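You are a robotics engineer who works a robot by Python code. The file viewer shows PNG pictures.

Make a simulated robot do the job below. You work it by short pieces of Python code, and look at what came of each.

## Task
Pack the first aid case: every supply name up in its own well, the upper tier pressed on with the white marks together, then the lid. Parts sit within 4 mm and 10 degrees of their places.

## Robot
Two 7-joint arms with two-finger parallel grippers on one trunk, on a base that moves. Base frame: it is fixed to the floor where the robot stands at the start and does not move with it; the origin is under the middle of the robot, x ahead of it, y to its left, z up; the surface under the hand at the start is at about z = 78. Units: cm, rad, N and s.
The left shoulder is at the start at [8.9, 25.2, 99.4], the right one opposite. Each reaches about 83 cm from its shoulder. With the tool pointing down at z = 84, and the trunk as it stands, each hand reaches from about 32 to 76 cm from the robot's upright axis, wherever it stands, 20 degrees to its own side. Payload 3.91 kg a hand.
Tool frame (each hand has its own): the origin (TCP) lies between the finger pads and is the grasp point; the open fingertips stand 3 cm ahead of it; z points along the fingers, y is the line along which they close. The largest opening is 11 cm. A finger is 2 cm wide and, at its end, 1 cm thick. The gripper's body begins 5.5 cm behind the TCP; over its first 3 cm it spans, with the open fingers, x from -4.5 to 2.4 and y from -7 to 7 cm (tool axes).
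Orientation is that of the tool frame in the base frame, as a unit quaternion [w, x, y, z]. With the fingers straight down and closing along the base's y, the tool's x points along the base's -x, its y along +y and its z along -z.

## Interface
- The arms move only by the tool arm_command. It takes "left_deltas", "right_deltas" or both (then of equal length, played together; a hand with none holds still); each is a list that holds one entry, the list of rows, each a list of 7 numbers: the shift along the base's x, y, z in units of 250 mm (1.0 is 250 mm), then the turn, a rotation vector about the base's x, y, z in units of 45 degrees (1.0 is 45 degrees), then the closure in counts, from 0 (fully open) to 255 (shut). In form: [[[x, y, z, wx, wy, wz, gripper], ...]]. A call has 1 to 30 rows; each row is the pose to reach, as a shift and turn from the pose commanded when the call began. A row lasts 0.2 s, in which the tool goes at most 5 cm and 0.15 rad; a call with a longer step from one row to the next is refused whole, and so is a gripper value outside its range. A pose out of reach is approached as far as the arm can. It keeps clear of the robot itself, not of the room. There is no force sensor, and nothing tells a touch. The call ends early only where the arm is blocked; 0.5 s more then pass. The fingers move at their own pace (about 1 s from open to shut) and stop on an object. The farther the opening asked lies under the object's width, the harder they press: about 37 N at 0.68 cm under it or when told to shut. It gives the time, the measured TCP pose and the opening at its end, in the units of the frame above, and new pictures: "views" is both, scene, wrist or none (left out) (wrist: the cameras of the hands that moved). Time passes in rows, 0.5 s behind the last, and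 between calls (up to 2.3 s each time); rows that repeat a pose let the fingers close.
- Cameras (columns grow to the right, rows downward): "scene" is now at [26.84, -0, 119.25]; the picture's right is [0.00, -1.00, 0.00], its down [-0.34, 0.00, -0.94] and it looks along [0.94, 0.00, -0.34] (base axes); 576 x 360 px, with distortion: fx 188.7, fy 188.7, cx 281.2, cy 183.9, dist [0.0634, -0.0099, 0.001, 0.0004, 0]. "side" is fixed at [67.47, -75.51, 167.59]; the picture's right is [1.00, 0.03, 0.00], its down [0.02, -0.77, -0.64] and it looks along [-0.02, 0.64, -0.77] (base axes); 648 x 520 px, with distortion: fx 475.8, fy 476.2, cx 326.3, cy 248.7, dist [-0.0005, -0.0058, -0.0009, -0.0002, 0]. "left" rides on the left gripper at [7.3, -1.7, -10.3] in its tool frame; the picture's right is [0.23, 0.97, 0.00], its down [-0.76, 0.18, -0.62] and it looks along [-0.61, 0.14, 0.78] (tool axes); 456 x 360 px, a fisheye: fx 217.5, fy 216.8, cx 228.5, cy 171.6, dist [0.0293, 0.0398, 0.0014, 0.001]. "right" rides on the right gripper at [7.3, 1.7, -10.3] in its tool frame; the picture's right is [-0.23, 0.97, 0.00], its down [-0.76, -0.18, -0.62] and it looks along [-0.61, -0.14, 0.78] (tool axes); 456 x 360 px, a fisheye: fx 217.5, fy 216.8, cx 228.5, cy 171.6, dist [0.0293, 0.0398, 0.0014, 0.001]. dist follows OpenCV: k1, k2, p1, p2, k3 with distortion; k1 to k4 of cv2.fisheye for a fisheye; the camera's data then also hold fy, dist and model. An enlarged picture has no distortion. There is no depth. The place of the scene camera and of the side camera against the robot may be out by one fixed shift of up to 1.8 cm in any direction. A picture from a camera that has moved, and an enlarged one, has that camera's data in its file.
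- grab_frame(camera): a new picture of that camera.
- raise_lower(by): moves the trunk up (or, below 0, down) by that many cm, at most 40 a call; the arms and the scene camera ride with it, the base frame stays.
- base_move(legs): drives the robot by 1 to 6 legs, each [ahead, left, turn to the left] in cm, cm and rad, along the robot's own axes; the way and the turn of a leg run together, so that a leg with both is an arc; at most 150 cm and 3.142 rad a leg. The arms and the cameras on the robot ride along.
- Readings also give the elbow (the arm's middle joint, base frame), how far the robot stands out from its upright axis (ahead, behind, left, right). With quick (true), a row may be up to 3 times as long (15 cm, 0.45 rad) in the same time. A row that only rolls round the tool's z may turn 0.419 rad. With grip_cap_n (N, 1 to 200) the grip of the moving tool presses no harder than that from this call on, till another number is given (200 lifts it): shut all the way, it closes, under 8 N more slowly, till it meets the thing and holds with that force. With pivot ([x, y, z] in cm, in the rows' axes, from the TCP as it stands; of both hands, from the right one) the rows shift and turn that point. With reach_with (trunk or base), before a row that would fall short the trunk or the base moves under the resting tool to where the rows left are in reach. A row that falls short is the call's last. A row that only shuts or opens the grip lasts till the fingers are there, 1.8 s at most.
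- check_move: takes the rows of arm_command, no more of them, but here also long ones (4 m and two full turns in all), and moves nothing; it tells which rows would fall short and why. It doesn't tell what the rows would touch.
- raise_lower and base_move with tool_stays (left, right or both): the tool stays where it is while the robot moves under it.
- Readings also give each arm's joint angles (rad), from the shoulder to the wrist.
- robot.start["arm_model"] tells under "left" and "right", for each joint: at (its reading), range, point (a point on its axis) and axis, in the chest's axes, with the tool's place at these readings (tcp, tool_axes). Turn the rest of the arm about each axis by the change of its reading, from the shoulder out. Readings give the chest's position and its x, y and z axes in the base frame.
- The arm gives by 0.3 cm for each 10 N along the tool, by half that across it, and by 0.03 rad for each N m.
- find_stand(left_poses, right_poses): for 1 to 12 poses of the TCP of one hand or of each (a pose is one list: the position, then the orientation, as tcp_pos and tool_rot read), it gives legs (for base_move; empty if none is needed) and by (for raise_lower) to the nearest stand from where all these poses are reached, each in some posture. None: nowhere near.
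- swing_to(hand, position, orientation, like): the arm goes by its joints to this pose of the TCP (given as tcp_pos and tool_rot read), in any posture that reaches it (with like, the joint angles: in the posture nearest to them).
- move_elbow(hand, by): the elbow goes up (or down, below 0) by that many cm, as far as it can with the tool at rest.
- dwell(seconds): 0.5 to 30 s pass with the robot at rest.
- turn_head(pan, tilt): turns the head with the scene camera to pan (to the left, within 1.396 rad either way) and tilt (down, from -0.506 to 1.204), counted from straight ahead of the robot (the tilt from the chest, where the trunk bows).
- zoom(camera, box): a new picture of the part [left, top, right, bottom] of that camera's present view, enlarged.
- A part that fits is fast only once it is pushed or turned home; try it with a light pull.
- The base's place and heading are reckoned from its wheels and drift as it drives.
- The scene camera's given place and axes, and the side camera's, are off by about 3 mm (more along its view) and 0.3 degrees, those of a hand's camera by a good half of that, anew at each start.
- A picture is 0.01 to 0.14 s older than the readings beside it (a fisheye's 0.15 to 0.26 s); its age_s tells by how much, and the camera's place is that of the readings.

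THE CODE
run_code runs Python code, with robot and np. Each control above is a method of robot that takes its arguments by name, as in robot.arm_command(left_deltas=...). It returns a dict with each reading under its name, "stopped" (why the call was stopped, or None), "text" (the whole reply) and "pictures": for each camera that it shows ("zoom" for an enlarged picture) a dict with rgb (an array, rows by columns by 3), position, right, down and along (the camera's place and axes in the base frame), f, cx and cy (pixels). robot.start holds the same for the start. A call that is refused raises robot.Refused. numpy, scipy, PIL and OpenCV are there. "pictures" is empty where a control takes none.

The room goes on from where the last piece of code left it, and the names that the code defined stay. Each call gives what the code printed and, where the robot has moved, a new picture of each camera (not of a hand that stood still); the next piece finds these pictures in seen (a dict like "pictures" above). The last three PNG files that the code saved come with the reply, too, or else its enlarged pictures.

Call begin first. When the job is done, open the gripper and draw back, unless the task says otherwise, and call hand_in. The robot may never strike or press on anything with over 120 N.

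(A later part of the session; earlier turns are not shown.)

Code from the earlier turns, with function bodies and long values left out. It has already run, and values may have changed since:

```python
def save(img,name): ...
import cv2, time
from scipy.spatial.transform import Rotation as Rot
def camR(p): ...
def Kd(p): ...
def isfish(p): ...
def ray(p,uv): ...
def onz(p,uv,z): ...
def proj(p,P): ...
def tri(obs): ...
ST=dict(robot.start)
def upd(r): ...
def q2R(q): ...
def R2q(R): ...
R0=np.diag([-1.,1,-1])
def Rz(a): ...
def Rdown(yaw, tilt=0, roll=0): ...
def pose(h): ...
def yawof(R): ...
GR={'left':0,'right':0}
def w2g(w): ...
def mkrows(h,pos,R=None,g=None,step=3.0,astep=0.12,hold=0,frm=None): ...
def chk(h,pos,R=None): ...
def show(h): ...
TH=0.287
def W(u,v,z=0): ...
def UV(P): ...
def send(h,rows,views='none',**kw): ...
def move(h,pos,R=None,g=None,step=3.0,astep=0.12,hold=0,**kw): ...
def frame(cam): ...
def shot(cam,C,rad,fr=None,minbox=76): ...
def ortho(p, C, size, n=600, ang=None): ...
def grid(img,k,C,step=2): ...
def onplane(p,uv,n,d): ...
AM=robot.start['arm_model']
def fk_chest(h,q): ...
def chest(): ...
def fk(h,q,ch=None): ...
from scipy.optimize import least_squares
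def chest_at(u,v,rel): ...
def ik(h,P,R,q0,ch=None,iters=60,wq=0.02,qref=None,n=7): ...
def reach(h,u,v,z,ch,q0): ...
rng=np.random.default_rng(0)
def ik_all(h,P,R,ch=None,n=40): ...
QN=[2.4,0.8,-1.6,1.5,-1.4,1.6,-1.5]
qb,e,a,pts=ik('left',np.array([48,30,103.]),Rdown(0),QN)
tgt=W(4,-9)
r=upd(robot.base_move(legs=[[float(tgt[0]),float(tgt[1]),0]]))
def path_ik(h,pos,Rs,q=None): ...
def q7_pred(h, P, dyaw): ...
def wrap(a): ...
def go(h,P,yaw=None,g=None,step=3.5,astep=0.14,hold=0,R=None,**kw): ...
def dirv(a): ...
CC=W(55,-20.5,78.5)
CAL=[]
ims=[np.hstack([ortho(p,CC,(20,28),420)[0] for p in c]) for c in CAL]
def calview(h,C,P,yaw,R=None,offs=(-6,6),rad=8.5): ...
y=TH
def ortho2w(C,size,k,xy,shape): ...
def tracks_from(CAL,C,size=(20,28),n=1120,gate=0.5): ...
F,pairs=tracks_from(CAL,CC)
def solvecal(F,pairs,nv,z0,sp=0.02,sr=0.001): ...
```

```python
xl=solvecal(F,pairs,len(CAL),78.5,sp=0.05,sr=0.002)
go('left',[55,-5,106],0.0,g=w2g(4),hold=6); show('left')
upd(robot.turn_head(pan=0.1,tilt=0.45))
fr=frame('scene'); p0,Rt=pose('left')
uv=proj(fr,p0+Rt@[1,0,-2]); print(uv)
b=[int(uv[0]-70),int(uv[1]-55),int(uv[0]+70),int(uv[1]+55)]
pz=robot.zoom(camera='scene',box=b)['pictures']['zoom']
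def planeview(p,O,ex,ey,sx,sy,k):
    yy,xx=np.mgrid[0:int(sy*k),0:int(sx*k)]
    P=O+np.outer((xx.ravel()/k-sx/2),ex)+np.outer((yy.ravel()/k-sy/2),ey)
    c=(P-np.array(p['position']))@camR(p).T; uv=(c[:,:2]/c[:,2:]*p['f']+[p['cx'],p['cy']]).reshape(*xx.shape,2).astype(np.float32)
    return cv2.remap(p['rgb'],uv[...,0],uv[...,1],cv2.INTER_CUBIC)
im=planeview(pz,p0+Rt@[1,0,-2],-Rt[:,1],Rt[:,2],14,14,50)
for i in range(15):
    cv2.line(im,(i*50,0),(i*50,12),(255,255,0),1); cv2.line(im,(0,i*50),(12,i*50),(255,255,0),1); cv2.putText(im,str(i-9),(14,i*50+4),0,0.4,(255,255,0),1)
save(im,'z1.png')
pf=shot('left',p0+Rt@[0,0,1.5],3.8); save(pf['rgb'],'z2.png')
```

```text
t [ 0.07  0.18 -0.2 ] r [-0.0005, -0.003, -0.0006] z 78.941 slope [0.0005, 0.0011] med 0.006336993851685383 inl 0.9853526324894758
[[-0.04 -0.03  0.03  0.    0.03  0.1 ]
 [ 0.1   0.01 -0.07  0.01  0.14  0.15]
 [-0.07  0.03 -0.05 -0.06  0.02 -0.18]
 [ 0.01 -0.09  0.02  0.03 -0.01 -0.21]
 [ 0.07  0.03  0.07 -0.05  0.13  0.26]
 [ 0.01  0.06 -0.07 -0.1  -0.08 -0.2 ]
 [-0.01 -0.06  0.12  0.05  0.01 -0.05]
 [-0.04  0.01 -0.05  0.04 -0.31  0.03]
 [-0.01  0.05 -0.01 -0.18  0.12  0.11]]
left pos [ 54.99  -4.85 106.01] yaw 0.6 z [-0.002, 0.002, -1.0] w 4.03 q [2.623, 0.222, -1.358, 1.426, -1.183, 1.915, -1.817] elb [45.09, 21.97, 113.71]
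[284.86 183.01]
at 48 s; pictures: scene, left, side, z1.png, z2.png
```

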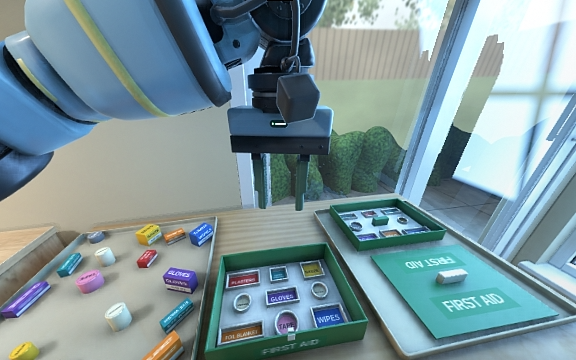

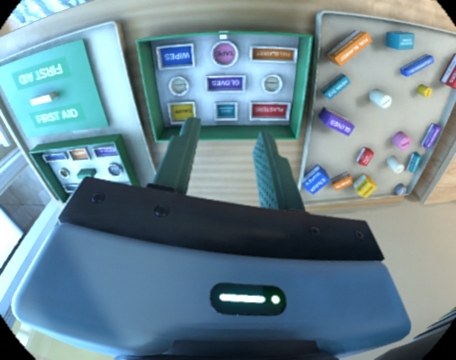

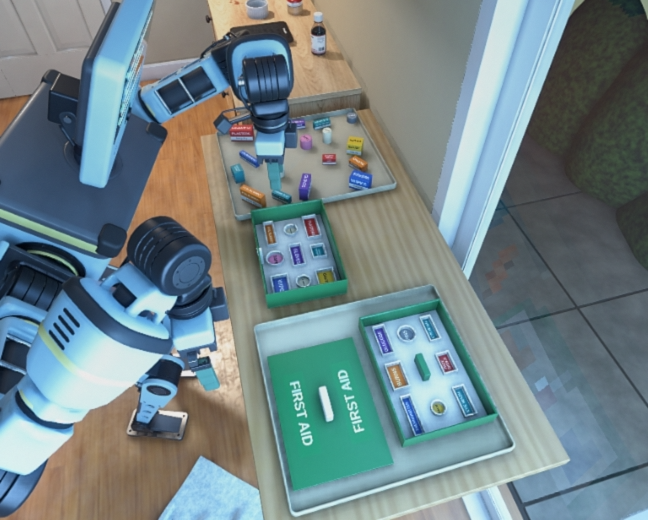

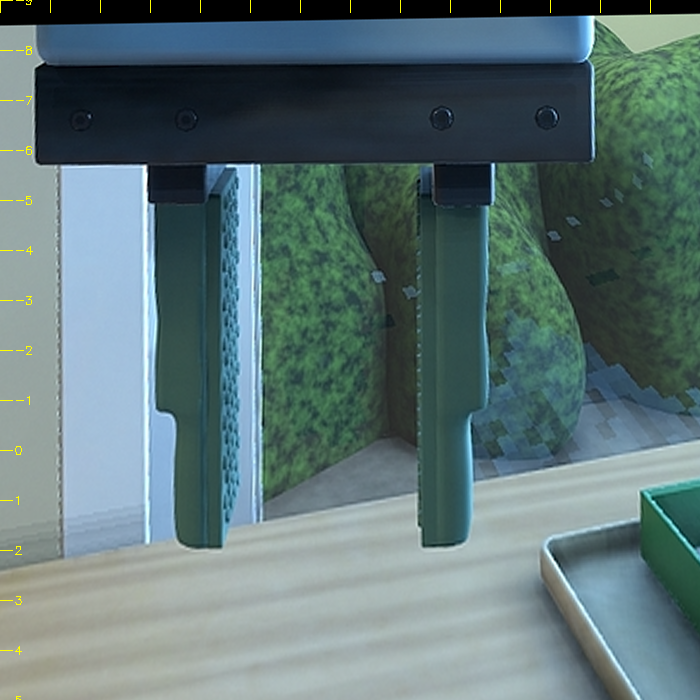

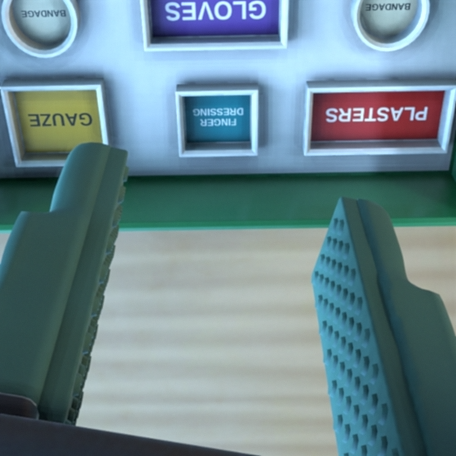

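```python
CALX={'left':xl[:6].copy(),'right':np.zeros(6)}
def fixcam(p,h=None,pv=None):
    h=p.get('cam') if h is None else h
    if h not in CALX: return p
    raw=p.get('raw',p); x=CALX[h]; Rc=camR(raw); q=dict(raw); q['raw']=raw
    Rw=Rc.T@Rot.from_rotvec(x[3:6]).as_matrix(); o=np.array(raw['position'])+Rc.T@x[:3]
    if pv is not None: Rw=Rot.from_rotvec(pv[3:]).as_matrix()@Rw; o=o+pv[:3]
    q['position']=o; q['right'],q['down'],q['along']=Rw.T
    return q
pfc=fixcam(pf); p0,Rt=pf['tool']
for s,uv in((-1,(127,150)),(1,(342,197))):
    for nm,pp in(('raw',pf),('fix',pfc)):
        v=Rt.T@ray(pp,uv)[0]; o=Rt.T@(pp['position']-p0); t=(1-o[0])/v[0]; t2=(3-o[2])/v[2]; print(s,nm,o,'at x=1',o+t*v,'at z=3',o+t2*v)
v=Rt.T@ray(pfc,(313,277))[0]; o=Rt.T@(pfc['position']-p0); print('far corner',o+(3-o[2])/v[2]*v)
PV=xl[9:].reshape(-1,6)
CALF=[[fixcam(p,pv=PV[i]) for p in c] for i,c in enumerate(CAL)]
def stack(views,C,size,n):
    ims=np.array([ortho(p,C,size,n)[0] for p in views]).astype(float); m=(ims.sum(-1,keepdims=True)>0)
    return (ims.sum(0)/np.maximum(m.sum(0),1)).astype(np.uint8)
allv=[p for c in CALF[:6] for p in c]
out=[]
for z in (79.6,80.0,80.4,80.8):
    out.append(stack(allv,W(55,-20.5,z),(12,18),450))
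save(np.vstack([np.hstack(out[:2]),np.hstack(out[2:])]),'z1.png')
```

```text
-1 raw [  7.24  -1.68 -10.05] at x=1 [ 1.   -2.1   3.01] at z=3 [ 1.01 -2.1   3.  ]
-1 fix [  7.24  -1.6  -10.32] at x=1 [ 1.   -2.07  2.71] at z=3 [ 0.86 -2.08  3.  ]
1 raw [  7.24  -1.68 -10.05] at x=1 [1.   1.99 2.97] at z=3 [0.99 2.   3.  ]
1 fix [  7.24  -1.6  -10.32] at x=1 [1.   2.02 2.67] at z=3 [0.84 2.11 3.  ]
far corner [-1.06  2.11  3.  ]
at 48 s; pictures: z1.png
```

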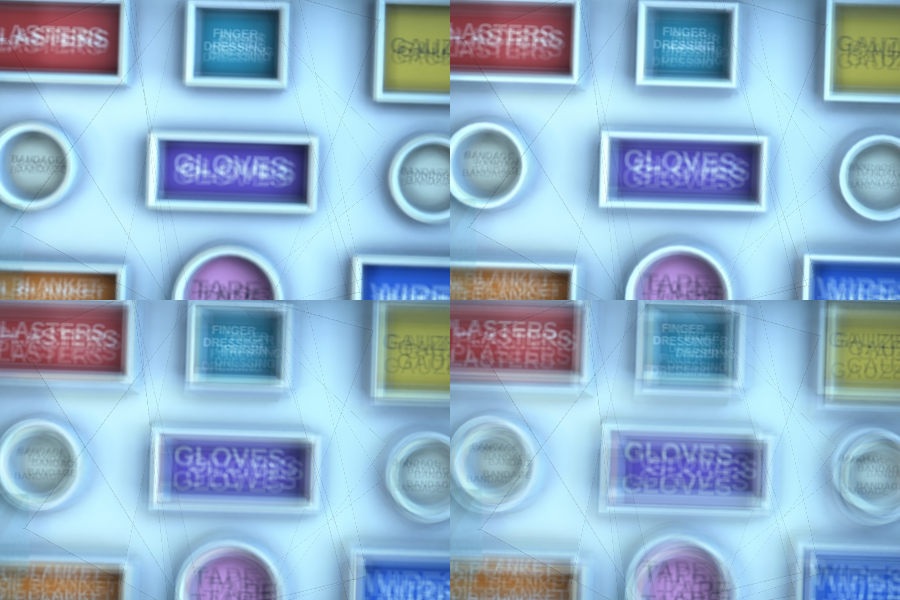

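```python
for i,c in enumerate(CAL):
    p=c[0]; p0,Rt=p['tool']; print(np.round(Rt.T@(p['position']-p0),2), np.round(camR(p)@Rt,3).ravel().tolist())
print('---')
rec=[]
for d in ([0,0,-2],[0,0,2],[1,0,0],[-1,0,0],[0,1,0],[0,-1,0],[0,0,0],[0,0,0],[0,0,-2],[0,0,2]):
    row=[d[0]/25,d[1]/25,d[2]/25,0,0,0,GR['left']]
    r=upd(robot.arm_command(left_deltas=[[row,row,row]],views='wrist')); p=r['pictures']['left']; p0,Rt=pose('left')
    pk,Rk,_,_=fk('left',ST['left_joint angles'])
    print(d,p0,np.round(Rot.from_matrix(Rt@R0.T).as_rotvec()*1000),'cam',p['position'],np.round(p['along']*1000),'fk',pk,np.round(Rot.from_matrix(Rk@R0.T).as_rotvec()*1000),ST['robot x, y, heading'],ST['chest position'])
```

```text
[  7.26  -1.8  -10.24] [0.227, 0.974, -0.003, -0.761, 0.176, -0.624, -0.607, 0.144, 0.782]
[  7.19  -1.72 -10.33] [0.228, 0.974, -0.002, -0.762, 0.177, -0.623, -0.606, 0.144, 0.782]
[  7.29  -1.8  -10.3 ] [0.229, 0.974, -0.001, -0.761, 0.178, -0.623, -0.607, 0.143, 0.782]
[  7.41  -1.73 -10.13] [0.227, 0.974, 0.002, -0.76, 0.178, -0.625, -0.609, 0.141, 0.78]
[  7.35  -1.91 -10.29] [0.223, 0.975, -0.001, -0.763, 0.174, -0.623, -0.607, 0.14, 0.782]
[  7.32  -1.76 -10.14] [0.228, 0.974, -0.005, -0.762, 0.176, -0.623, -0.605, 0.146, 0.782]
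[  7.21  -1.58 -10.24] [0.228, 0.974, 0.001, -0.759, 0.179, -0.626, -0.609, 0.141, 0.78]
[  7.18  -1.77 -10.35] [0.227, 0.974, -0.002, -0.761, 0.176, -0.624, -0.608, 0.143, 0.781]
[  7.17  -1.67 -10.25] [0.228, 0.974, 0.0, -0.762, 0.178, -0.623, -0.606, 0.141, 0.783]
---
[0, 0, -2] [ 54.88  -4.8  104.09] [ 2.  0. 10.] cam [ 47.7   -6.61 114.32] [ 606.  147. -782.] fk [ 54.8   -4.9  103.97] [ 3. -1.  8.] [6.13, -7.59, -0.005] [13.52, -7.61, 100.45]
[0, 0, 2] [ 54.85  -4.84 106.06] [ 2.  2. 10.] cam [ 47.53  -6.49 116.33] [ 605.  148. -783.] fk [ 54.74  -4.87 106.06] [ 3. -1.  8.] [6.13, -7.59, -0.005] [13.55, -7.6, 100.45]
[1, 0, 0] [ 55.88  -4.79 106.03] [ 2.  2. 10.] cam [ 48.7   -6.5  116.25] [ 604.  147. -783.] fk [ 55.81  -4.8  105.97] [2. 0. 6.] [6.13, -7.59, -0.005] [13.52, -7.6, 100.45]
[-1, 0, 0] [ 54.92  -4.68 106.04] [ 2.  0. 10.] cam [ 47.64  -6.51 116.25] [ 607.  148. -781.] fk [ 54.89  -4.71 105.97] [ 1. -2. 11.] [6.13, -7.59, -0.005] [13.54, -7.61, 100.45]
[0, 1, 0] [ 54.85  -3.86 106.11] [ 2.  2. 10.] cam [ 47.77  -5.63 116.25] [ 607.  147. -781.] fk [ 54.83  -3.88 105.94] [ 1. -0.  9.] [6.13, -7.59, -0.005] [13.53, -7.63, 100.45]
[0, -1, 0] [ 54.75  -4.7  106.01] [ 2.  2. 10.] cam [ 47.77  -6.53 116.24] [ 606.  147. -782.] fk [ 54.78  -4.87 105.98] [ 1. -1.  8.] [6.13, -7.59, -0.005] [13.53, -7.59, 100.45]
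[0, 0, 0] [ 54.75  -4.72 106.  ] [ 2.  2. 10.] cam [ 47.77  -6.55 116.24] [ 606.  146. -782.] fk [ 54.8   -4.86 105.99] [ 1. -1.  9.] [6.13, -7.59, -0.005] [13.53, -7.61, 100.45]
[0, 0, 0] [ 54.75  -4.71 106.01] [ 2.  2. 10.] cam [ 47.77  -6.55 116.24] [ 606.  146. -782.] fk [ 54.8   -4.86 105.99] [ 1. -1.  9.] [6.13, -7.59, -0.005] [13.53, -7.61, 100.45]
[0, 0, -2] [ 54.71  -4.8  104.14] [ 2.  0. 10.] cam [ 47.56  -6.55 114.27] [ 607.  149. -781.] fk [ 54.77  -4.92 104.  ] [ 2. -1.  8.] [6.13, -7.59, -0.005] [13.52, -7.62, 100.45]
[0, 0, 2] [ 54.84  -5.01 105.96] [ 2.  2. 10.] cam [ 47.6   -6.63 116.23] [ 605.  148. -782.] fk [ 54.77  -4.99 105.96] [2. 1. 8.] [6.13, -7.59, -0.005] [13.55, -7.6, 100.45]
at 55 s; pictures: scene, side
```

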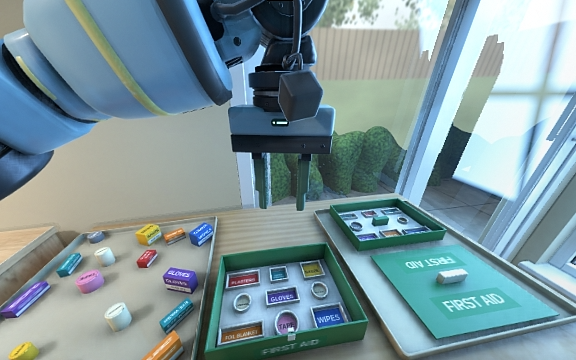

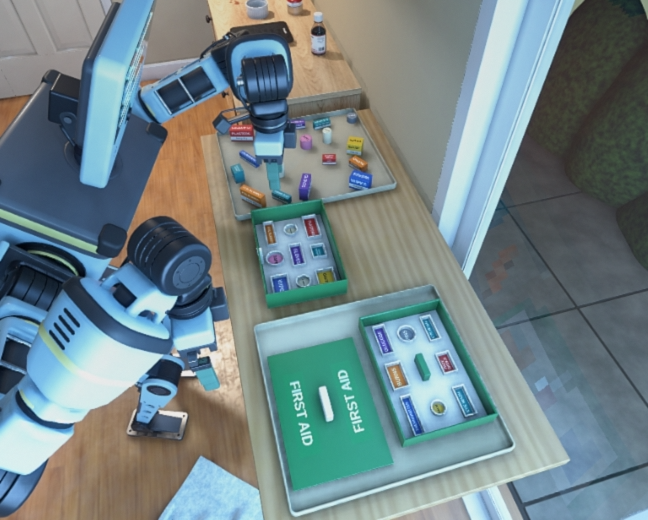

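```python
def orthon(M): U,_,Vt=np.linalg.svd(M); return U@Vt
NOM={'left':(np.array([7.27,-1.73,-10.27]),orthon(np.array([[0.2272,0.9738,0],[-0.7614,0.1776,-0.6235],[-0.6071,0.1417,0.7819]]))),
     'right':(np.array([7.27,1.73,-10.27]),orthon(np.array([[-0.2272,0.9738,0],[-0.7614,-0.1776,-0.6235],[-0.6071,-0.1417,0.7819]])))}
def fuse(p):
    h=p['cam']; tc,Rct=NOM[h]; p0,Rt=p['tool']
    R2=orthon(camR(p).T@Rct); Rm=Rot.from_rotvec(0.5*Rot.from_matrix(R2@Rt.T).as_rotvec()).as_matrix()@Rt
    pm=0.5*(p0+np.array(p['position'])-Rm@tc)
    q=dict(p); q['tool']=(pm,Rm); q['position']=pm+Rm@tc; q['right'],q['down'],q['along']=Rct@Rm.T; q['fused']=True
    return q
def fixcam(p,pv=None):
    h=p.get('cam')
    if h not in CALX: return p
    raw=p.get('raw',p); f=fuse(raw); x=CALX[h]; Rc=camR(f); q=dict(f); q['raw']=raw
    Rw=Rc.T@Rot.from_rotvec(x[3:6]).as_matrix(); o=f['position']+Rc.T@x[:3]
    if pv is not None:
        dR=Rot.from_rotvec(pv[3:]).as_matrix(); Rw=dR@Rw; pm,Rm=f['tool']; o2=o+pv[:3]; q['tool']=(o2+dR@(pm-o),dR@Rm); o=o2
    q['position']=o; q['right'],q['down'],q['along']=Rw.T
    return q
def solvecal(h,F,pairs,nv,z0,tips,sp=0.05,sr=0.0015):
    if len(pairs)>5000: pairs=[pairs[i] for i in rng.choice(len(pairs),5000,replace=False)]
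    ia=np.array([p[0] for p in pairs]);ib=np.array([p[1] for p in pairs])
    pos0=np.array([f[1]['position'] for f in F]); Rc0=np.array([camR(f[1]) for f in F]); vi=np.array([f[0] for f in F])
    da=np.einsum('nij,nj->ni',Rc0[ia],np.array([p[2] for p in pairs])-pos0[ia]); db=np.einsum('nij,nj->ni',Rc0[ib],np.array([p[3] for p in pairs])-pos0[ib])
    FF=[fuse(f[1]) for f in F]; pos=np.array([f['position'] for f in FF]); Rc=np.array([camR(f) for f in FF])
    cen=np.mean([p[2][:2] for p in pairs],0)
    def hits(x):
        dR=Rot.from_rotvec(x[3:6]).as_matrix(); pv=x[9:].reshape(nv,6)
        Rw=np.array([Rot.from_rotvec(pv[v,3:]).as_matrix()@Rc[i].T@dR for i,v in enumerate(vi)])
        o=pos+np.einsum('nji,j->ni',Rc,x[:3])+pv[vi,:3]; out=[]
        for ii,d in((ia,da),(ib,db)):
            v=np.einsum('nij,nj->ni',Rw[ii],d); nrm=np.array([x[7],x[8],1.]); c0=np.r_[cen,x[6]]
            t=((c0-o[ii])@nrm)/(v@nrm); out.append(o[ii]+v*t[:,None])
        return out
    tc,Rct=NOM[h]
    def tipxy(x):
        o=tc+Rct.T@x[:3]; v=(Rct.T@Rot.from_rotvec(x[3:6]).as_matrix()@np.array(tips).T).T
        return o+v*((3-o[2])/v[:,2])[:,None]
    def tipres(x):
        T=tipxy(x); return np.array([((T[0,0]+T[1,0])/2+T[2,0])/2/0.04,(T[0,1]+T[1,1])/2/0.03])
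    def res(x,w):
        A,B=hits(x); pv=x[9:].reshape(nv,6)
        return np.r_[((A-B)[:,:2]*w[:,None]).ravel()/0.03,x[:3]/0.2,x[3:6]/0.004,x[7:9]/0.003,(pv[:,:3]/sp).ravel(),(pv[:,3:]/sr).ravel(),tipres(x)]
    x=np.zeros(9+6*nv); x[6]=z0; w=np.ones(len(pairs))
    for th in(0.2,0.1,0.05,0.03,0.03):
        x=least_squares(res,x,args=(w,),method='lm').x
        A,B=hits(x); e=np.linalg.norm(A-B,axis=1); w=1/np.sqrt(1+(e/th)**4)
    print('t',np.round(x[:3],3),'tool',tc+Rct.T@x[:3],'r',np.round(x[3:6],4).tolist(),'z',np.round(x[6],3),'slope',np.round(x[7:9],4).tolist(),'med',np.median(e),'inl',(e<0.04).mean())
    print(np.round(x[9:].reshape(nv,6)*[1,1,1,100,100,100],3)); print('tips',tipxy(x))
    return x
def camdir(p,uv): return np.array([(uv[0]-p['cx'])/p['f'],(uv[1]-p['cy'])/p['f'],1.])
tipsL=[camdir(pf,uv) for uv in((127,150),(342,197),(313,277))]
xl=solvecal('left',F,pairs,len(CAL),78.5,tipsL); CALX['left']=xl[:6].copy()
PV=xl[9:].reshape(-1,6)
CALF=[[fixcam(p,pv=PV[i]) for p in c] for i,c in enumerate(CAL)]
allv=[p for c in CALF for p in c]
def stack(views,C,size,n,med=False):
    ims=np.array([ortho(p,C,size,n)[0] for p in views]); m=np.array([cv2.erode((i.sum(-1)>0).astype(np.uint8),np.ones((7,7),np.uint8)) for i in ims])[...,None]
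    if med:
        a=np.where(m>0,ims.astype(np.float32),np.nan); return np.nan_to_num(np.nanmedian(a,0)).astype(np.uint8)
    return ((ims*m.astype(float)).sum(0)/np.maximum(m.sum(0),1)).astype(np.uint8)
import warnings; warnings.filterwarnings('ignore')
ZF=xl[6]
C=W(55,-20.5,ZF+1.0); im=stack(allv,C,(20,28),1120,True); save(grid(im,40,C),'z1.png')
```

```text
t [ 0.09  0.05 -0.11] tool [  7.32  -1.65 -10.39] r [-0.0007, -0.0034, 0.0009] z 78.742 slope [0.0003, 0.001] med 0.006461366404940877 inl 0.9848
[[-0.05 -0.08  0.03  0.09  0.    0.11]
 [ 0.09  0.04 -0.03  0.02  0.15  0.18]
 [-0.08  0.01 -0.02 -0.06 -0.02 -0.12]
 [ 0.02 -0.11 -0.03  0.08  0.09 -0.24]
 [ 0.04  0.09  0.09 -0.01  0.07  0.06]
 [-0.02 -0.   -0.11 -0.23  0.01 -0.14]
 [ 0.01 -0.01  0.11  0.05 -0.16 -0.02]
 [-0.08 -0.02  0.02  0.08 -0.35  0.03]
 [ 0.06  0.08 -0.05 -0.2   0.09  0.14]]
tips [[ 0.92 -2.1   3.  ]
 [ 0.9   2.11  3.  ]
 [-1.02  2.11  3.  ]]
at 55 s; pictures: z1.png
```

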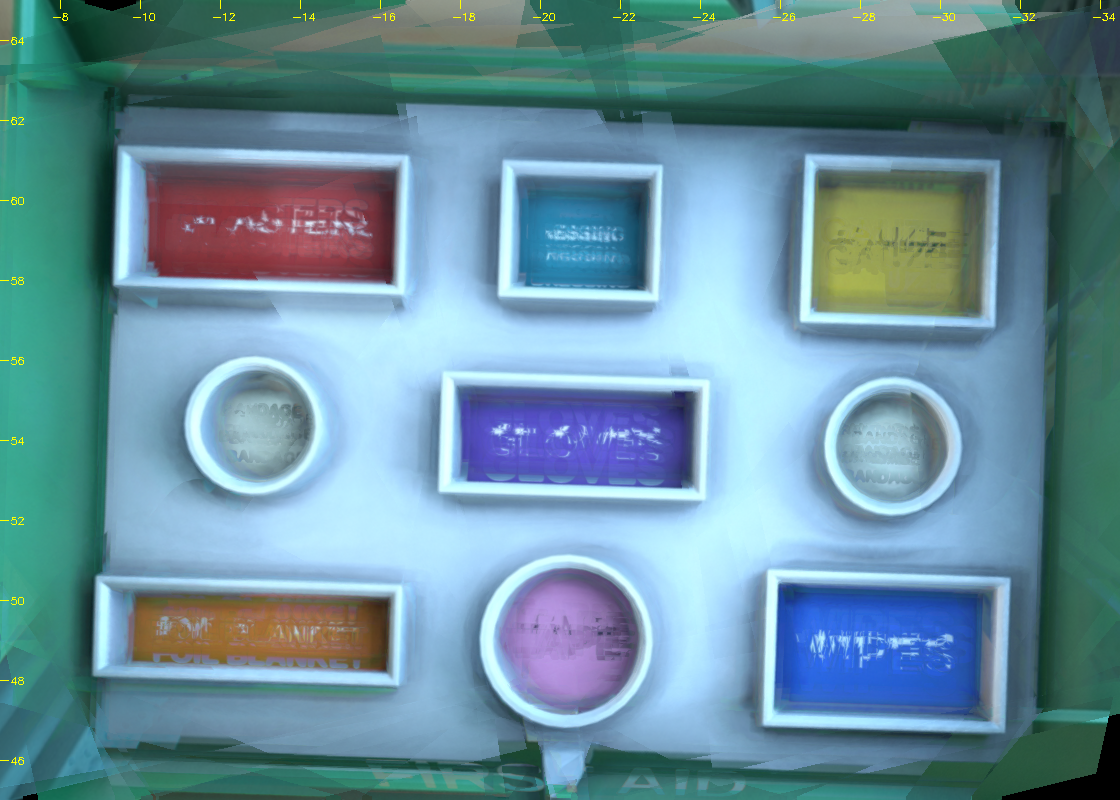

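```python
from scipy.ndimage import map_coordinates, gaussian_filter
def pj(p,P):
    c=(np.asarray(P)-p['position'])@camR(p).T; return c[...,:2]/c[...,2:]*p['f']+[p['cx'],p['cy']]
def boxpts(x0,x1,y0,y1,z0,z1): return np.array([[x,y,z] for x in(x0,x1) for y in(y0,y1) for z in(z0,z1)],float)
def polymask(p,sets,dil=5):
    m=np.zeros(p['rgb'].shape[:2],np.uint8)
    for P in sets:
        c=(P-p['position'])@camR(p).T
        if (c[:,2]<0.5).any(): continue
        cv2.fillConvexPoly(m,cv2.convexHull(np.clip(pj(p,P),-5000,5000).astype(np.int32)),1)
    return cv2.dilate(m,np.ones((2*dil+1,2*dil+1),np.uint8)) if dil else m
def fingersets(p):
    if 'tool' not in p: return []
    p0,Rt=p['tool']; w=p.get('w',11)/2; out=[]
    for s in(-1,1):
        out+=[boxpts(-1,1,s*(w-0.03),s*(w+1.05),0.2,3.0)@Rt.T+p0, boxpts(-1,1,s*(w-0.03),s*(w+1.45),-5.5,0.3)@Rt.T+p0]
    out.append(boxpts(-2,2.0,-7,7,-7,-5.5)@Rt.T+p0)
    return out
def seg(a,b,sp=0.15,mg=0.15):
    a=np.array(a,float);b=np.array(b,float);L=np.linalg.norm(b-a); return a,b,L
def line_pts(a,b,n,mg=0.06):
    t=np.linspace(mg,1-mg,n)[:,None]; a=np.array(a,float);b=np.array(b,float)
    return a+(b-a)*t, np.tile((b-a)/np.linalg.norm(b-a),(n,1))
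def rect_pts(c,yaw,lu,lv,z,n=20):
    # lu along direction yaw, lv across
    e1=dirv(yaw);e2=dirv(yaw+np.pi/2);C=np.array([c[0],c[1],z])
    K=[C+e1*lu/2*a+e2*lv/2*b for a,b in((1,1),(-1,1),(-1,-1),(1,-1))]
    o=[line_pts(K[i],K[(i+1)%4],n) for i in range(4)]
    return np.vstack([a for a,b in o]),np.vstack([b for a,b in o])
def circ_pts(c,d,z,n=60):
    a=np.linspace(0,2*np.pi,n,endpoint=False)
    return np.c_[c[0]+d/2*np.cos(a),c[1]+d/2*np.sin(a),np.full(n,z)],np.c_[-np.sin(a),np.cos(a),0*a]
def fit_edges(views,model,x0,free,wins=(0.3,0.2,0.12,0.08),pol=0,occ=None,prior=None,gmin=2.0,fingers=True):
    x=np.array(x0,float); free=list(free); x00=x.copy()
    for p in views:
        if 'sm' not in p: p['sm']=gaussian_filter(p['rgb'].astype(np.float32),(1,1,0))
    masks=[polymask(p,(fingersets(p) if fingers else [])+(occ or []),3) for p in views]
    for win in wins:
        data=[]
        for p,mk in zip(views,masks):
            o=model(x,p); P,T=o[:2]; vis=o[2] if len(o)>2 else np.ones(len(P),bool)
            uv=pj(p,P); t=pj(p,P+0.01*T)-uv; t/=np.linalg.norm(t,axis=1,keepdims=True)+1e-12; nr=np.c_[-t[:,1],t[:,0]]
            sc=p['f']/((P-p['position'])@p['along'])
            H,Wd=mk.shape; ok=vis&(uv[:,0]>4)&(uv[:,0]<Wd-5)&(uv[:,1]>4)&(uv[:,1]<H-5)
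            ok[ok]&=mk[uv[ok,1].astype(int),uv[ok,0].astype(int)]==0
            if ok.sum()<3: continue
            idx=np.where(ok)[0]; S=max(3,int(np.ceil(win*1.5*np.median(sc[idx])))); s=np.arange(-S,S+0.01,0.5)
            prof=0
            for dt in(-2,0,2):
                Q=uv[idx,None]+nr[idx,None]*s[None,:,None]+t[idx,None]*dt
                prof=prof+np.stack([map_coordinates(p['sm'][...,c],[Q[...,1],Q[...,0]],order=1,mode='nearest') for c in range(3)],-1)/3
            g=np.gradient(prof,0.5,axis=1)
            G=np.linalg.norm(g,axis=2) if pol==0 else np.maximum(pol*g.sum(2)/1.7,0)
            pk=np.zeros_like(G,bool); pk[:,1:-1]=(G[:,1:-1]>=G[:,:-2])&(G[:,1:-1]>G[:,2:])
            Gw=np.where(pk,np.sqrt(G)*np.exp(-0.5*(s[None]/(win*sc[idx,None]))**2),0); j=np.clip(Gw.argmax(1),1,len(s)-2); ii=np.arange(len(idx))
            a,b,c=G[ii,j-1],G[ii,j],G[ii,j+1]; off=s[j]+0.5*np.clip(0.5*(a-c)/(a-2*b+c-1e-9),-1,1)
            good=(b>gmin)&(Gw.max(1)>0)
            data.append((p,idx[good],(uv[idx]+nr[idx]*off[:,None])[good],nr[idx][good],sc[idx][good],np.sqrt(np.minimum(b[good],15)/15)))
        def res(y,raw=False):
            xx=x.copy(); xx[free]=y; out=[]
            for p,idx,tg,nr,sc,w in data:
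                out.append(((pj(p,model(xx,p)[0][idx])-tg)*nr).sum(1)/sc*(1 if raw else w))
            if prior is not None and not raw: out.append((xx-x00)[free]*np.array(prior)[free])
            return np.concatenate(out)
        r=least_squares(res,x[free],loss='cauchy',f_scale=max(0.02,win/5)); x[free]=r.x
    e=np.abs(res(x[free],True))
    return x,dict(n=len(e),med=round(float(np.median(e)),3),inl=round(float((e<0.04).mean()),2))
def draw(p,items,sc=1):
    im=cv2.resize(p['rgb'],None,fx=sc,fy=sc,interpolation=cv2.INTER_CUBIC) if sc!=1 else p['rgb'].copy()
    for P,col in items:
        for u in (pj(p,P)+0.5)*sc-0.5:
            if np.all(np.abs(u)<5000): cv2.circle(im,(int(round(u[0]*8)),int(round(u[1]*8))),7,col,-1,cv2.LINE_AA,3)
    return im
m_rect=lambda x,p: rect_pts(x[:2],x[2],x[3],x[4],x[5])
m_circ=lambda x,p: circ_pts(x[:2],x[3],x[5])
def px2w(px,py,C=W(55,-20.5,ZF+1.0)): return ortho2w(C,None,40,[px,py],(800,1120))[0]
init=dict(plasters=(262,223,3.65,7.3),finger=(580,234,3.65,4.05),gauze=(899,243,4.35,4.9),band1=(254,426,3.5,0),gloves=(574,436,3.15,6.75),band2=(893,446,3.5,0),foil=(248,631,2.6,7.75),tape=(567,641,4.35,0),wipes=(885,651,3.9,6.15))
WELL={}
for n,(a,b,lu,lv) in init.items():
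    c=px2w(a,b); x0=[c[0],c[1],TH-0.031,lu,lv,ZF+1.0]
    x,i=fit_edges(allv,m_rect if lv else m_circ,x0,[0,1,2,3,4,5] if lv else [0,1,3,5],wins=(0.12,0.08,0.06,0.05))
    WELL[n]=x; print(n,np.round(UV(x[:2]),2),'yaw %.2f'%np.degrees(x[2]-TH),x[3:],i)
out=[]
for z in (83.5,84,84.5,85):
    out.append(stack(allv,W(55,-20.5,z),(20,28),560,True))
save(np.vstack([np.hstack(out[:2]),np.hstack(out[2:])]),'z1.png')
```

```text
plasters [ 59.5  -13.02] yaw -1.83 [ 3.51  7.31 79.7 ] {'n': 761, 'med': 0.005, 'inl': 0.99}
finger [ 59.13 -21.01] yaw -1.86 [ 3.65  4.03 79.7 ] {'n': 1119, 'med': 0.005, 'inl': 0.9}
gauze [ 58.98 -29.01] yaw -1.82 [ 4.21  4.9  79.7 ] {'n': 646, 'med': 0.004, 'inl': 1.0}
band1 [ 54.37 -12.82] yaw -1.78 [ 3.43  0.   79.7 ] {'n': 542, 'med': 0.004, 'inl': 0.97}
gloves [ 54.11 -20.84] yaw -1.82 [ 3.03  6.7  79.69] {'n': 1196, 'med': 0.005, 'inl': 0.97}
band2 [ 53.84 -28.83] yaw -1.78 [ 3.43  0.   79.71] {'n': 508, 'med': 0.003, 'inl': 1.0}
foil [ 49.23 -12.68] yaw -1.84 [ 2.52  7.71 79.69] {'n': 677, 'med': 0.004, 'inl': 1.0}
tape [ 48.97 -20.66] yaw -1.78 [ 4.32  0.   79.7 ] {'n': 788, 'med': 0.004, 'inl': 0.98}
wipes [ 48.71 -28.67] yaw -1.84 [ 3.92  6.09 79.69] {'n': 619, 'med': 0.004, 'inl': 1.0}
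at 55 s; pictures: z1.png
```

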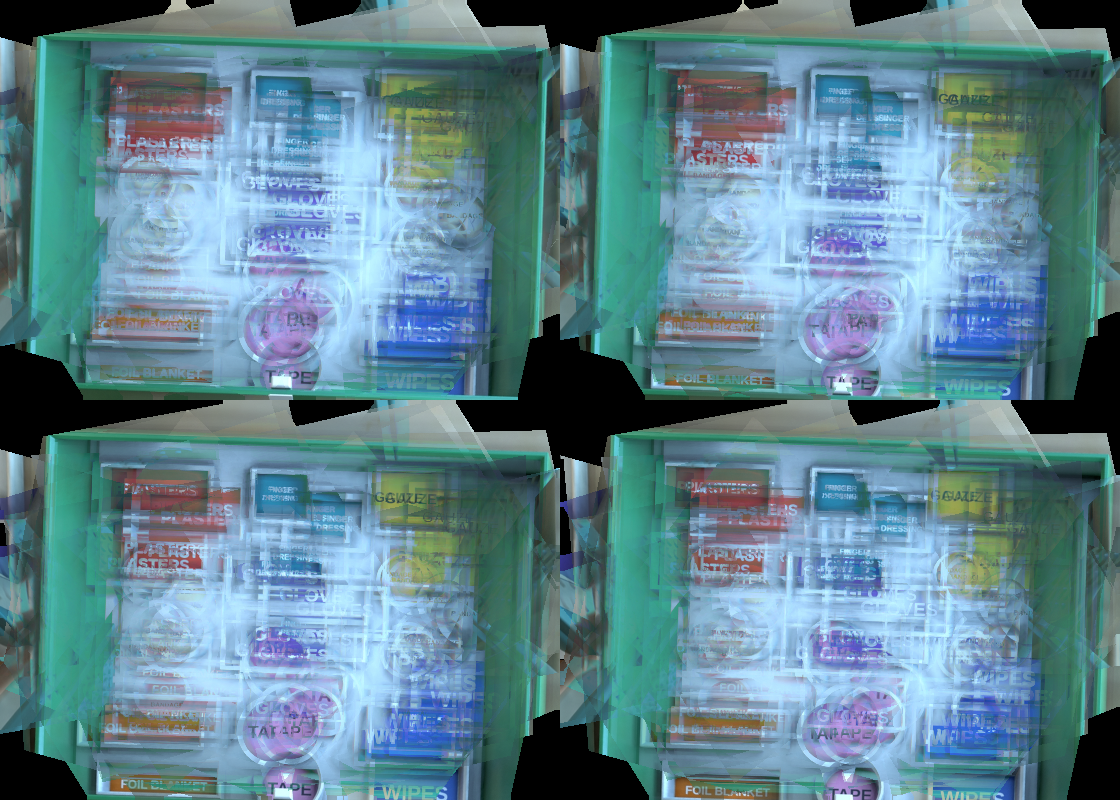

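```python
cg=WELL['gloves']; YC=TH+np.radians(-1.83)
for z0 in (84,84.5):
    x,i=fit_edges(allv,m_rect,[cg[0],cg[1],YC,17.0,25.4,z0],[0,1,2,3,4,5],wins=(0.3,0.2,0.12,0.08,0.05)); print(np.round(UV(x[:2]),2),'yaw %.2f'%np.degrees(x[2]-TH),x[3:],i)
CASEO=x
go('left',CC+[0,0,16]+2*dirv(TH),TH+np.pi,g=0,hold=3)
def snap(h,C,rad,fr=None):
    p=shot(h,C,rad,fr); p['w']=ST[h+'_gripper_width']; p['q']=ST[h+'_joint angles']; return fixcam(p)
p1=snap('left',W(46,-20.6,83),3.0); p2=snap('left',W(54.1,-20.8,79.5),4); p3=snap('left',W(55,-20.8,82),17)
save(np.hstack([p1['rgb'],p2['rgb']]),'z1.png')
save(draw(p3,[(m_rect(CASEO,0)[0],(255,0,0))],2),'z2.png')
```

```text
[ 54.12 -20.83] yaw -1.94 [16.97 25.57 83.5 ] {'n': 273, 'med': 0.011, 'inl': 0.94}
[ 54.16 -20.84] yaw -1.86 [17.01 25.48 84.23] {'n': 177, 'med': 0.017, 'inl': 0.75}
at 61 s; pictures: scene, left, side, z1.png, z2.png
```

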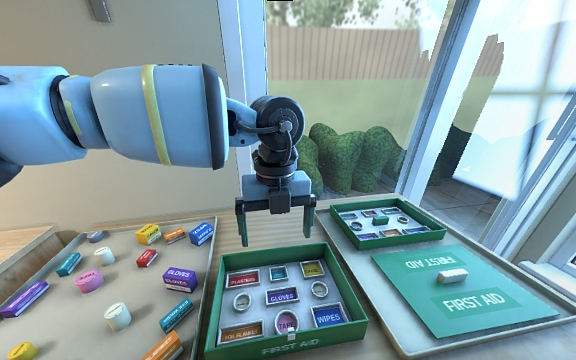

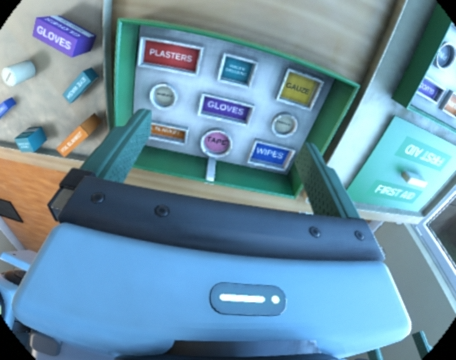

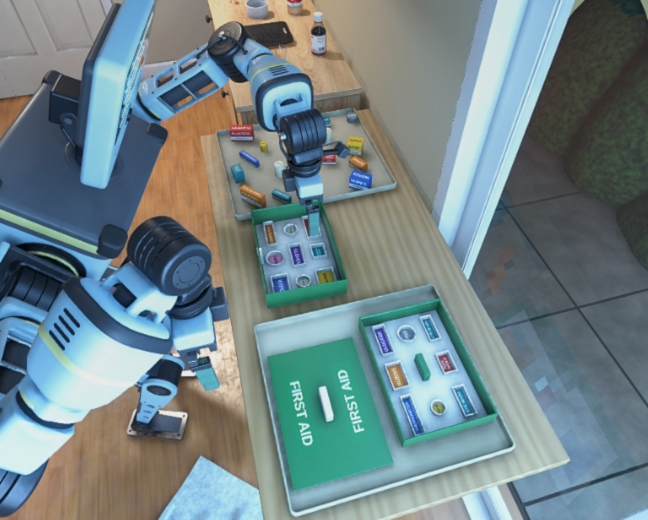

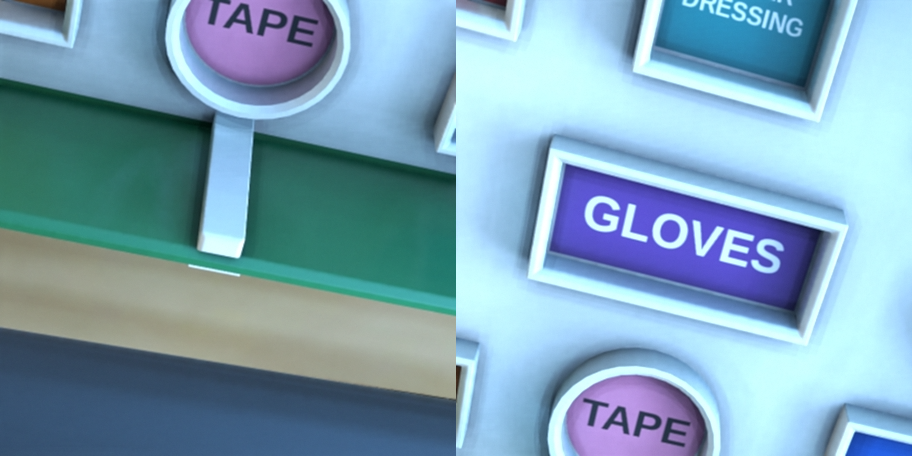

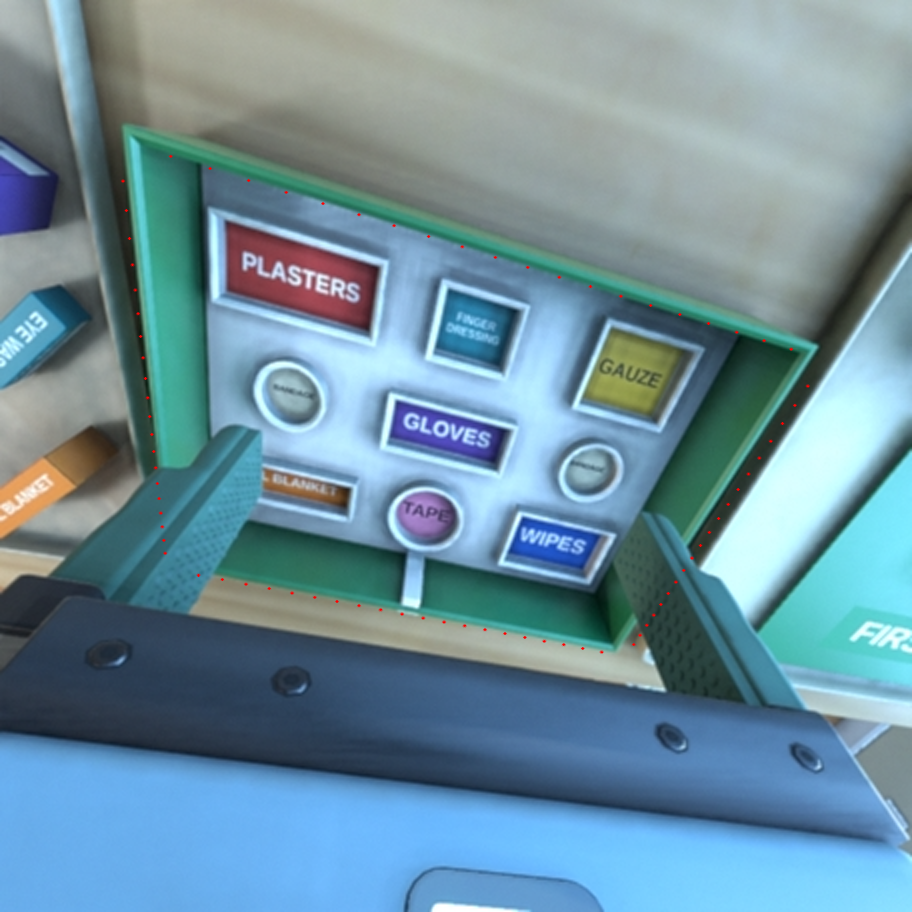

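```python
CV=[p3]+[snap('left',W(u,v,82),7) for u,v in((61,-11),(61,-31),(47,-20))]
for yw,back in((TH+np.pi/2,6),(TH,6)):
    go('left',CC+[0,0,18]-back*dirv(yw),yw,hold=3); fr=frame('left')
    CV+=[snap('left',W(u,v,82),7,fr) for u,v in((61,-11),(61,-31),(47,-11),(47,-31))]
x,i=fit_edges(CV,m_rect,[cg[0],cg[1],YC,17.9,25.5,83.5],[0,1,2,3,4,5],wins=(0.3,0.2,0.12,0.08,0.05)); print(np.round(UV(x[:2]),2),'yaw %.2f'%np.degrees(x[2]-TH),x[3:],i)
CASEO=x
xi,i=fit_edges(CV,m_rect,[cg[0],cg[1],YC,16.9,24.5,ZF],[3,4],wins=(0.3,0.2,0.12,0.08,0.05)); print('floor',xi[3:],i)
save(np.vstack([np.hstack([draw(p,[(rect_pts(CASEO[:2],*CASEO[2:],n=50)[0],(255,0,0)),(rect_pts(xi[:2],*xi[2:],n=50)[0],(255,255,0))]) for p in CV[a:a+2]]) for a in(1,8)]),'z1.png')
```

```text
[ 54.1  -20.71] yaw -1.86 [17.81 25.68 83.46] {'n': 220, 'med': 0.011, 'inl': 0.9}
floor [16.6  24.29 78.74] {'n': 241, 'med': 0.052, 'inl': 0.49}
at 67 s; pictures: scene, left, side, z1.png
```

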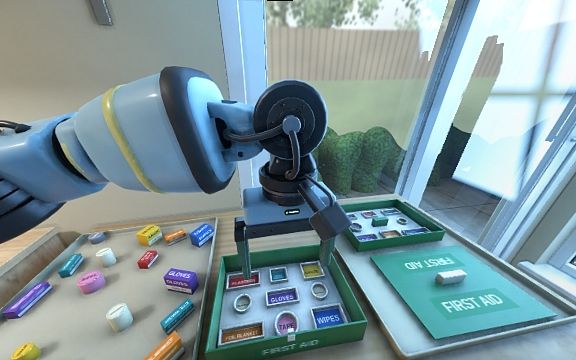

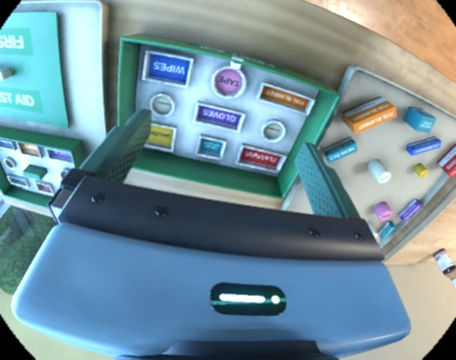

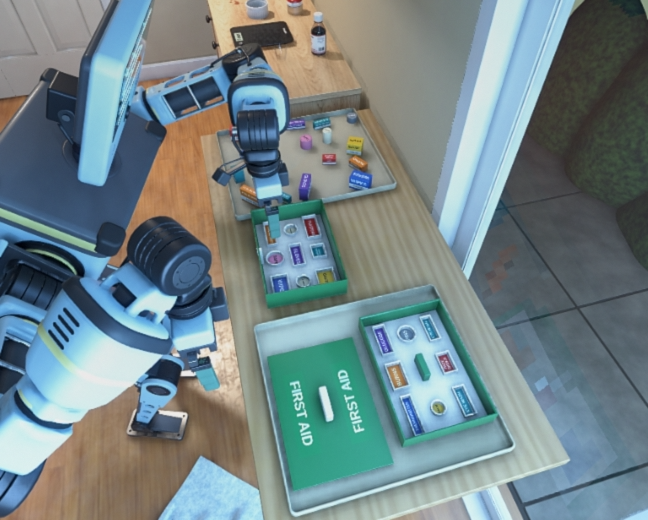

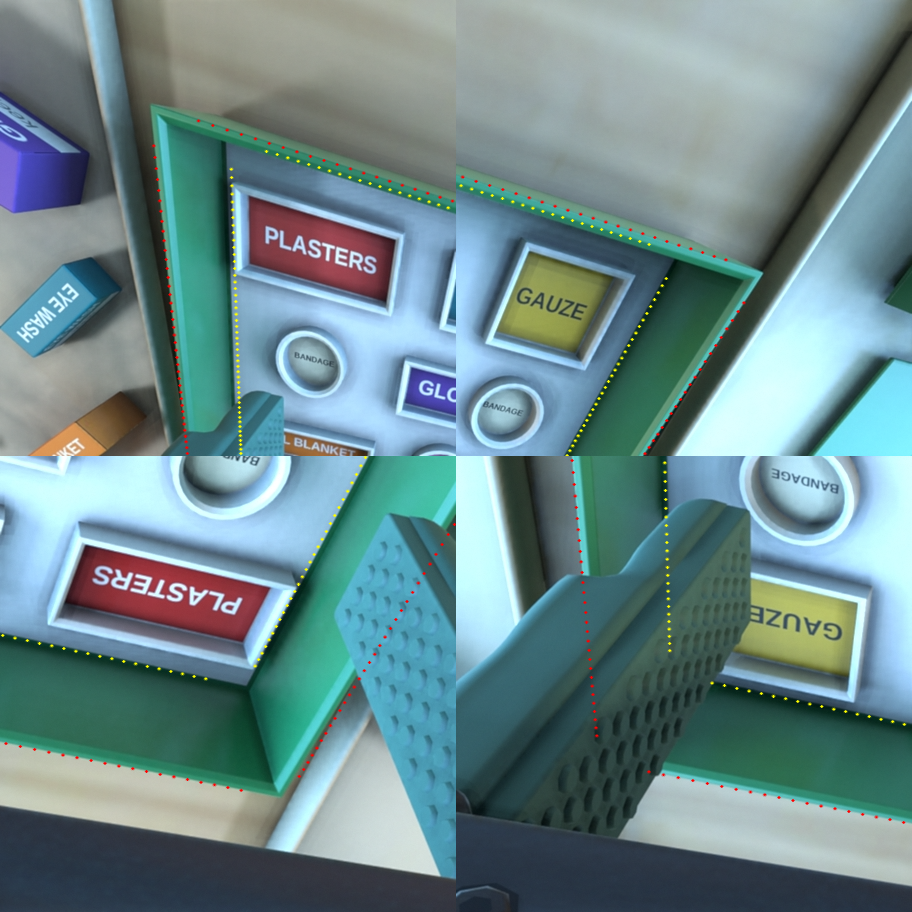

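```python
def o2uv(px,py): return (66-(py-399.5)/18.18, 14-(px-399.5)/18.18)
G0=dict(pins=(160,132),gauze=(414,165),burns=(530,210),eyeA=(168,297),bandA=(289,281),face=(459,334),tape=(304,406),glucose=(140,438),gloves=(651,482),bandB=(489,580),balm=(283,626),eyeB=(656,612),therm=(352,712),plasters=(139,720),finger=(463,790),foil=(660,745))
G0={n:W(*o2uv(*v),81) for n,v in G0.items()}; G0['wipes']=W(75,0,81)
for n in('pins','burns','eyeA','face','glucose'): G0[n]=G0[n]+0.3*W(1,0)
def visible(fr,C,mg=25):
    uv=proj(fr,C); return mg<uv[0]<456-mg and 12<uv[1]<185
SV={n:[] for n in G0}; WIDE=[]
for (u,v,yw) in((47,12,TH),(65,12,TH),(72,14,TH+np.pi),(56,14,TH+np.pi)):
    go('left',W(u,v,97),yw,hold=3); fr=frame('left')
    WIDE.append(snap('left',W(u,v,80)+3*dirv(yw),20,fr))
    for n,C in G0.items():
        if visible(fr,C): SV[n].append(snap('left',C,5,fr))
print({n:len(v) for n,v in SV.items()})
C=W(62,14,82)
ims=[grid(ortho(p,C,(46,40),620)[0],620/46,C,4) for p in WIDE]
save(np.hstack(ims[:2]),'z1.png'); save(np.hstack(ims[2:]),'z2.png')
```

```text
{'pins': 0, 'gauze': 2, 'burns': 2, 'eyeA': 2, 'bandA': 2, 'face': 2, 'tape': 2, 'glucose': 2, 'gloves': 4, 'bandB': 2, 'balm': 3, 'eyeB': 2, 'therm': 2, 'plasters': 2, 'finger': 2, 'foil': 2, 'wipes': 2}
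at 78 s; pictures: scene, left, side, z1.png, z2.png
```

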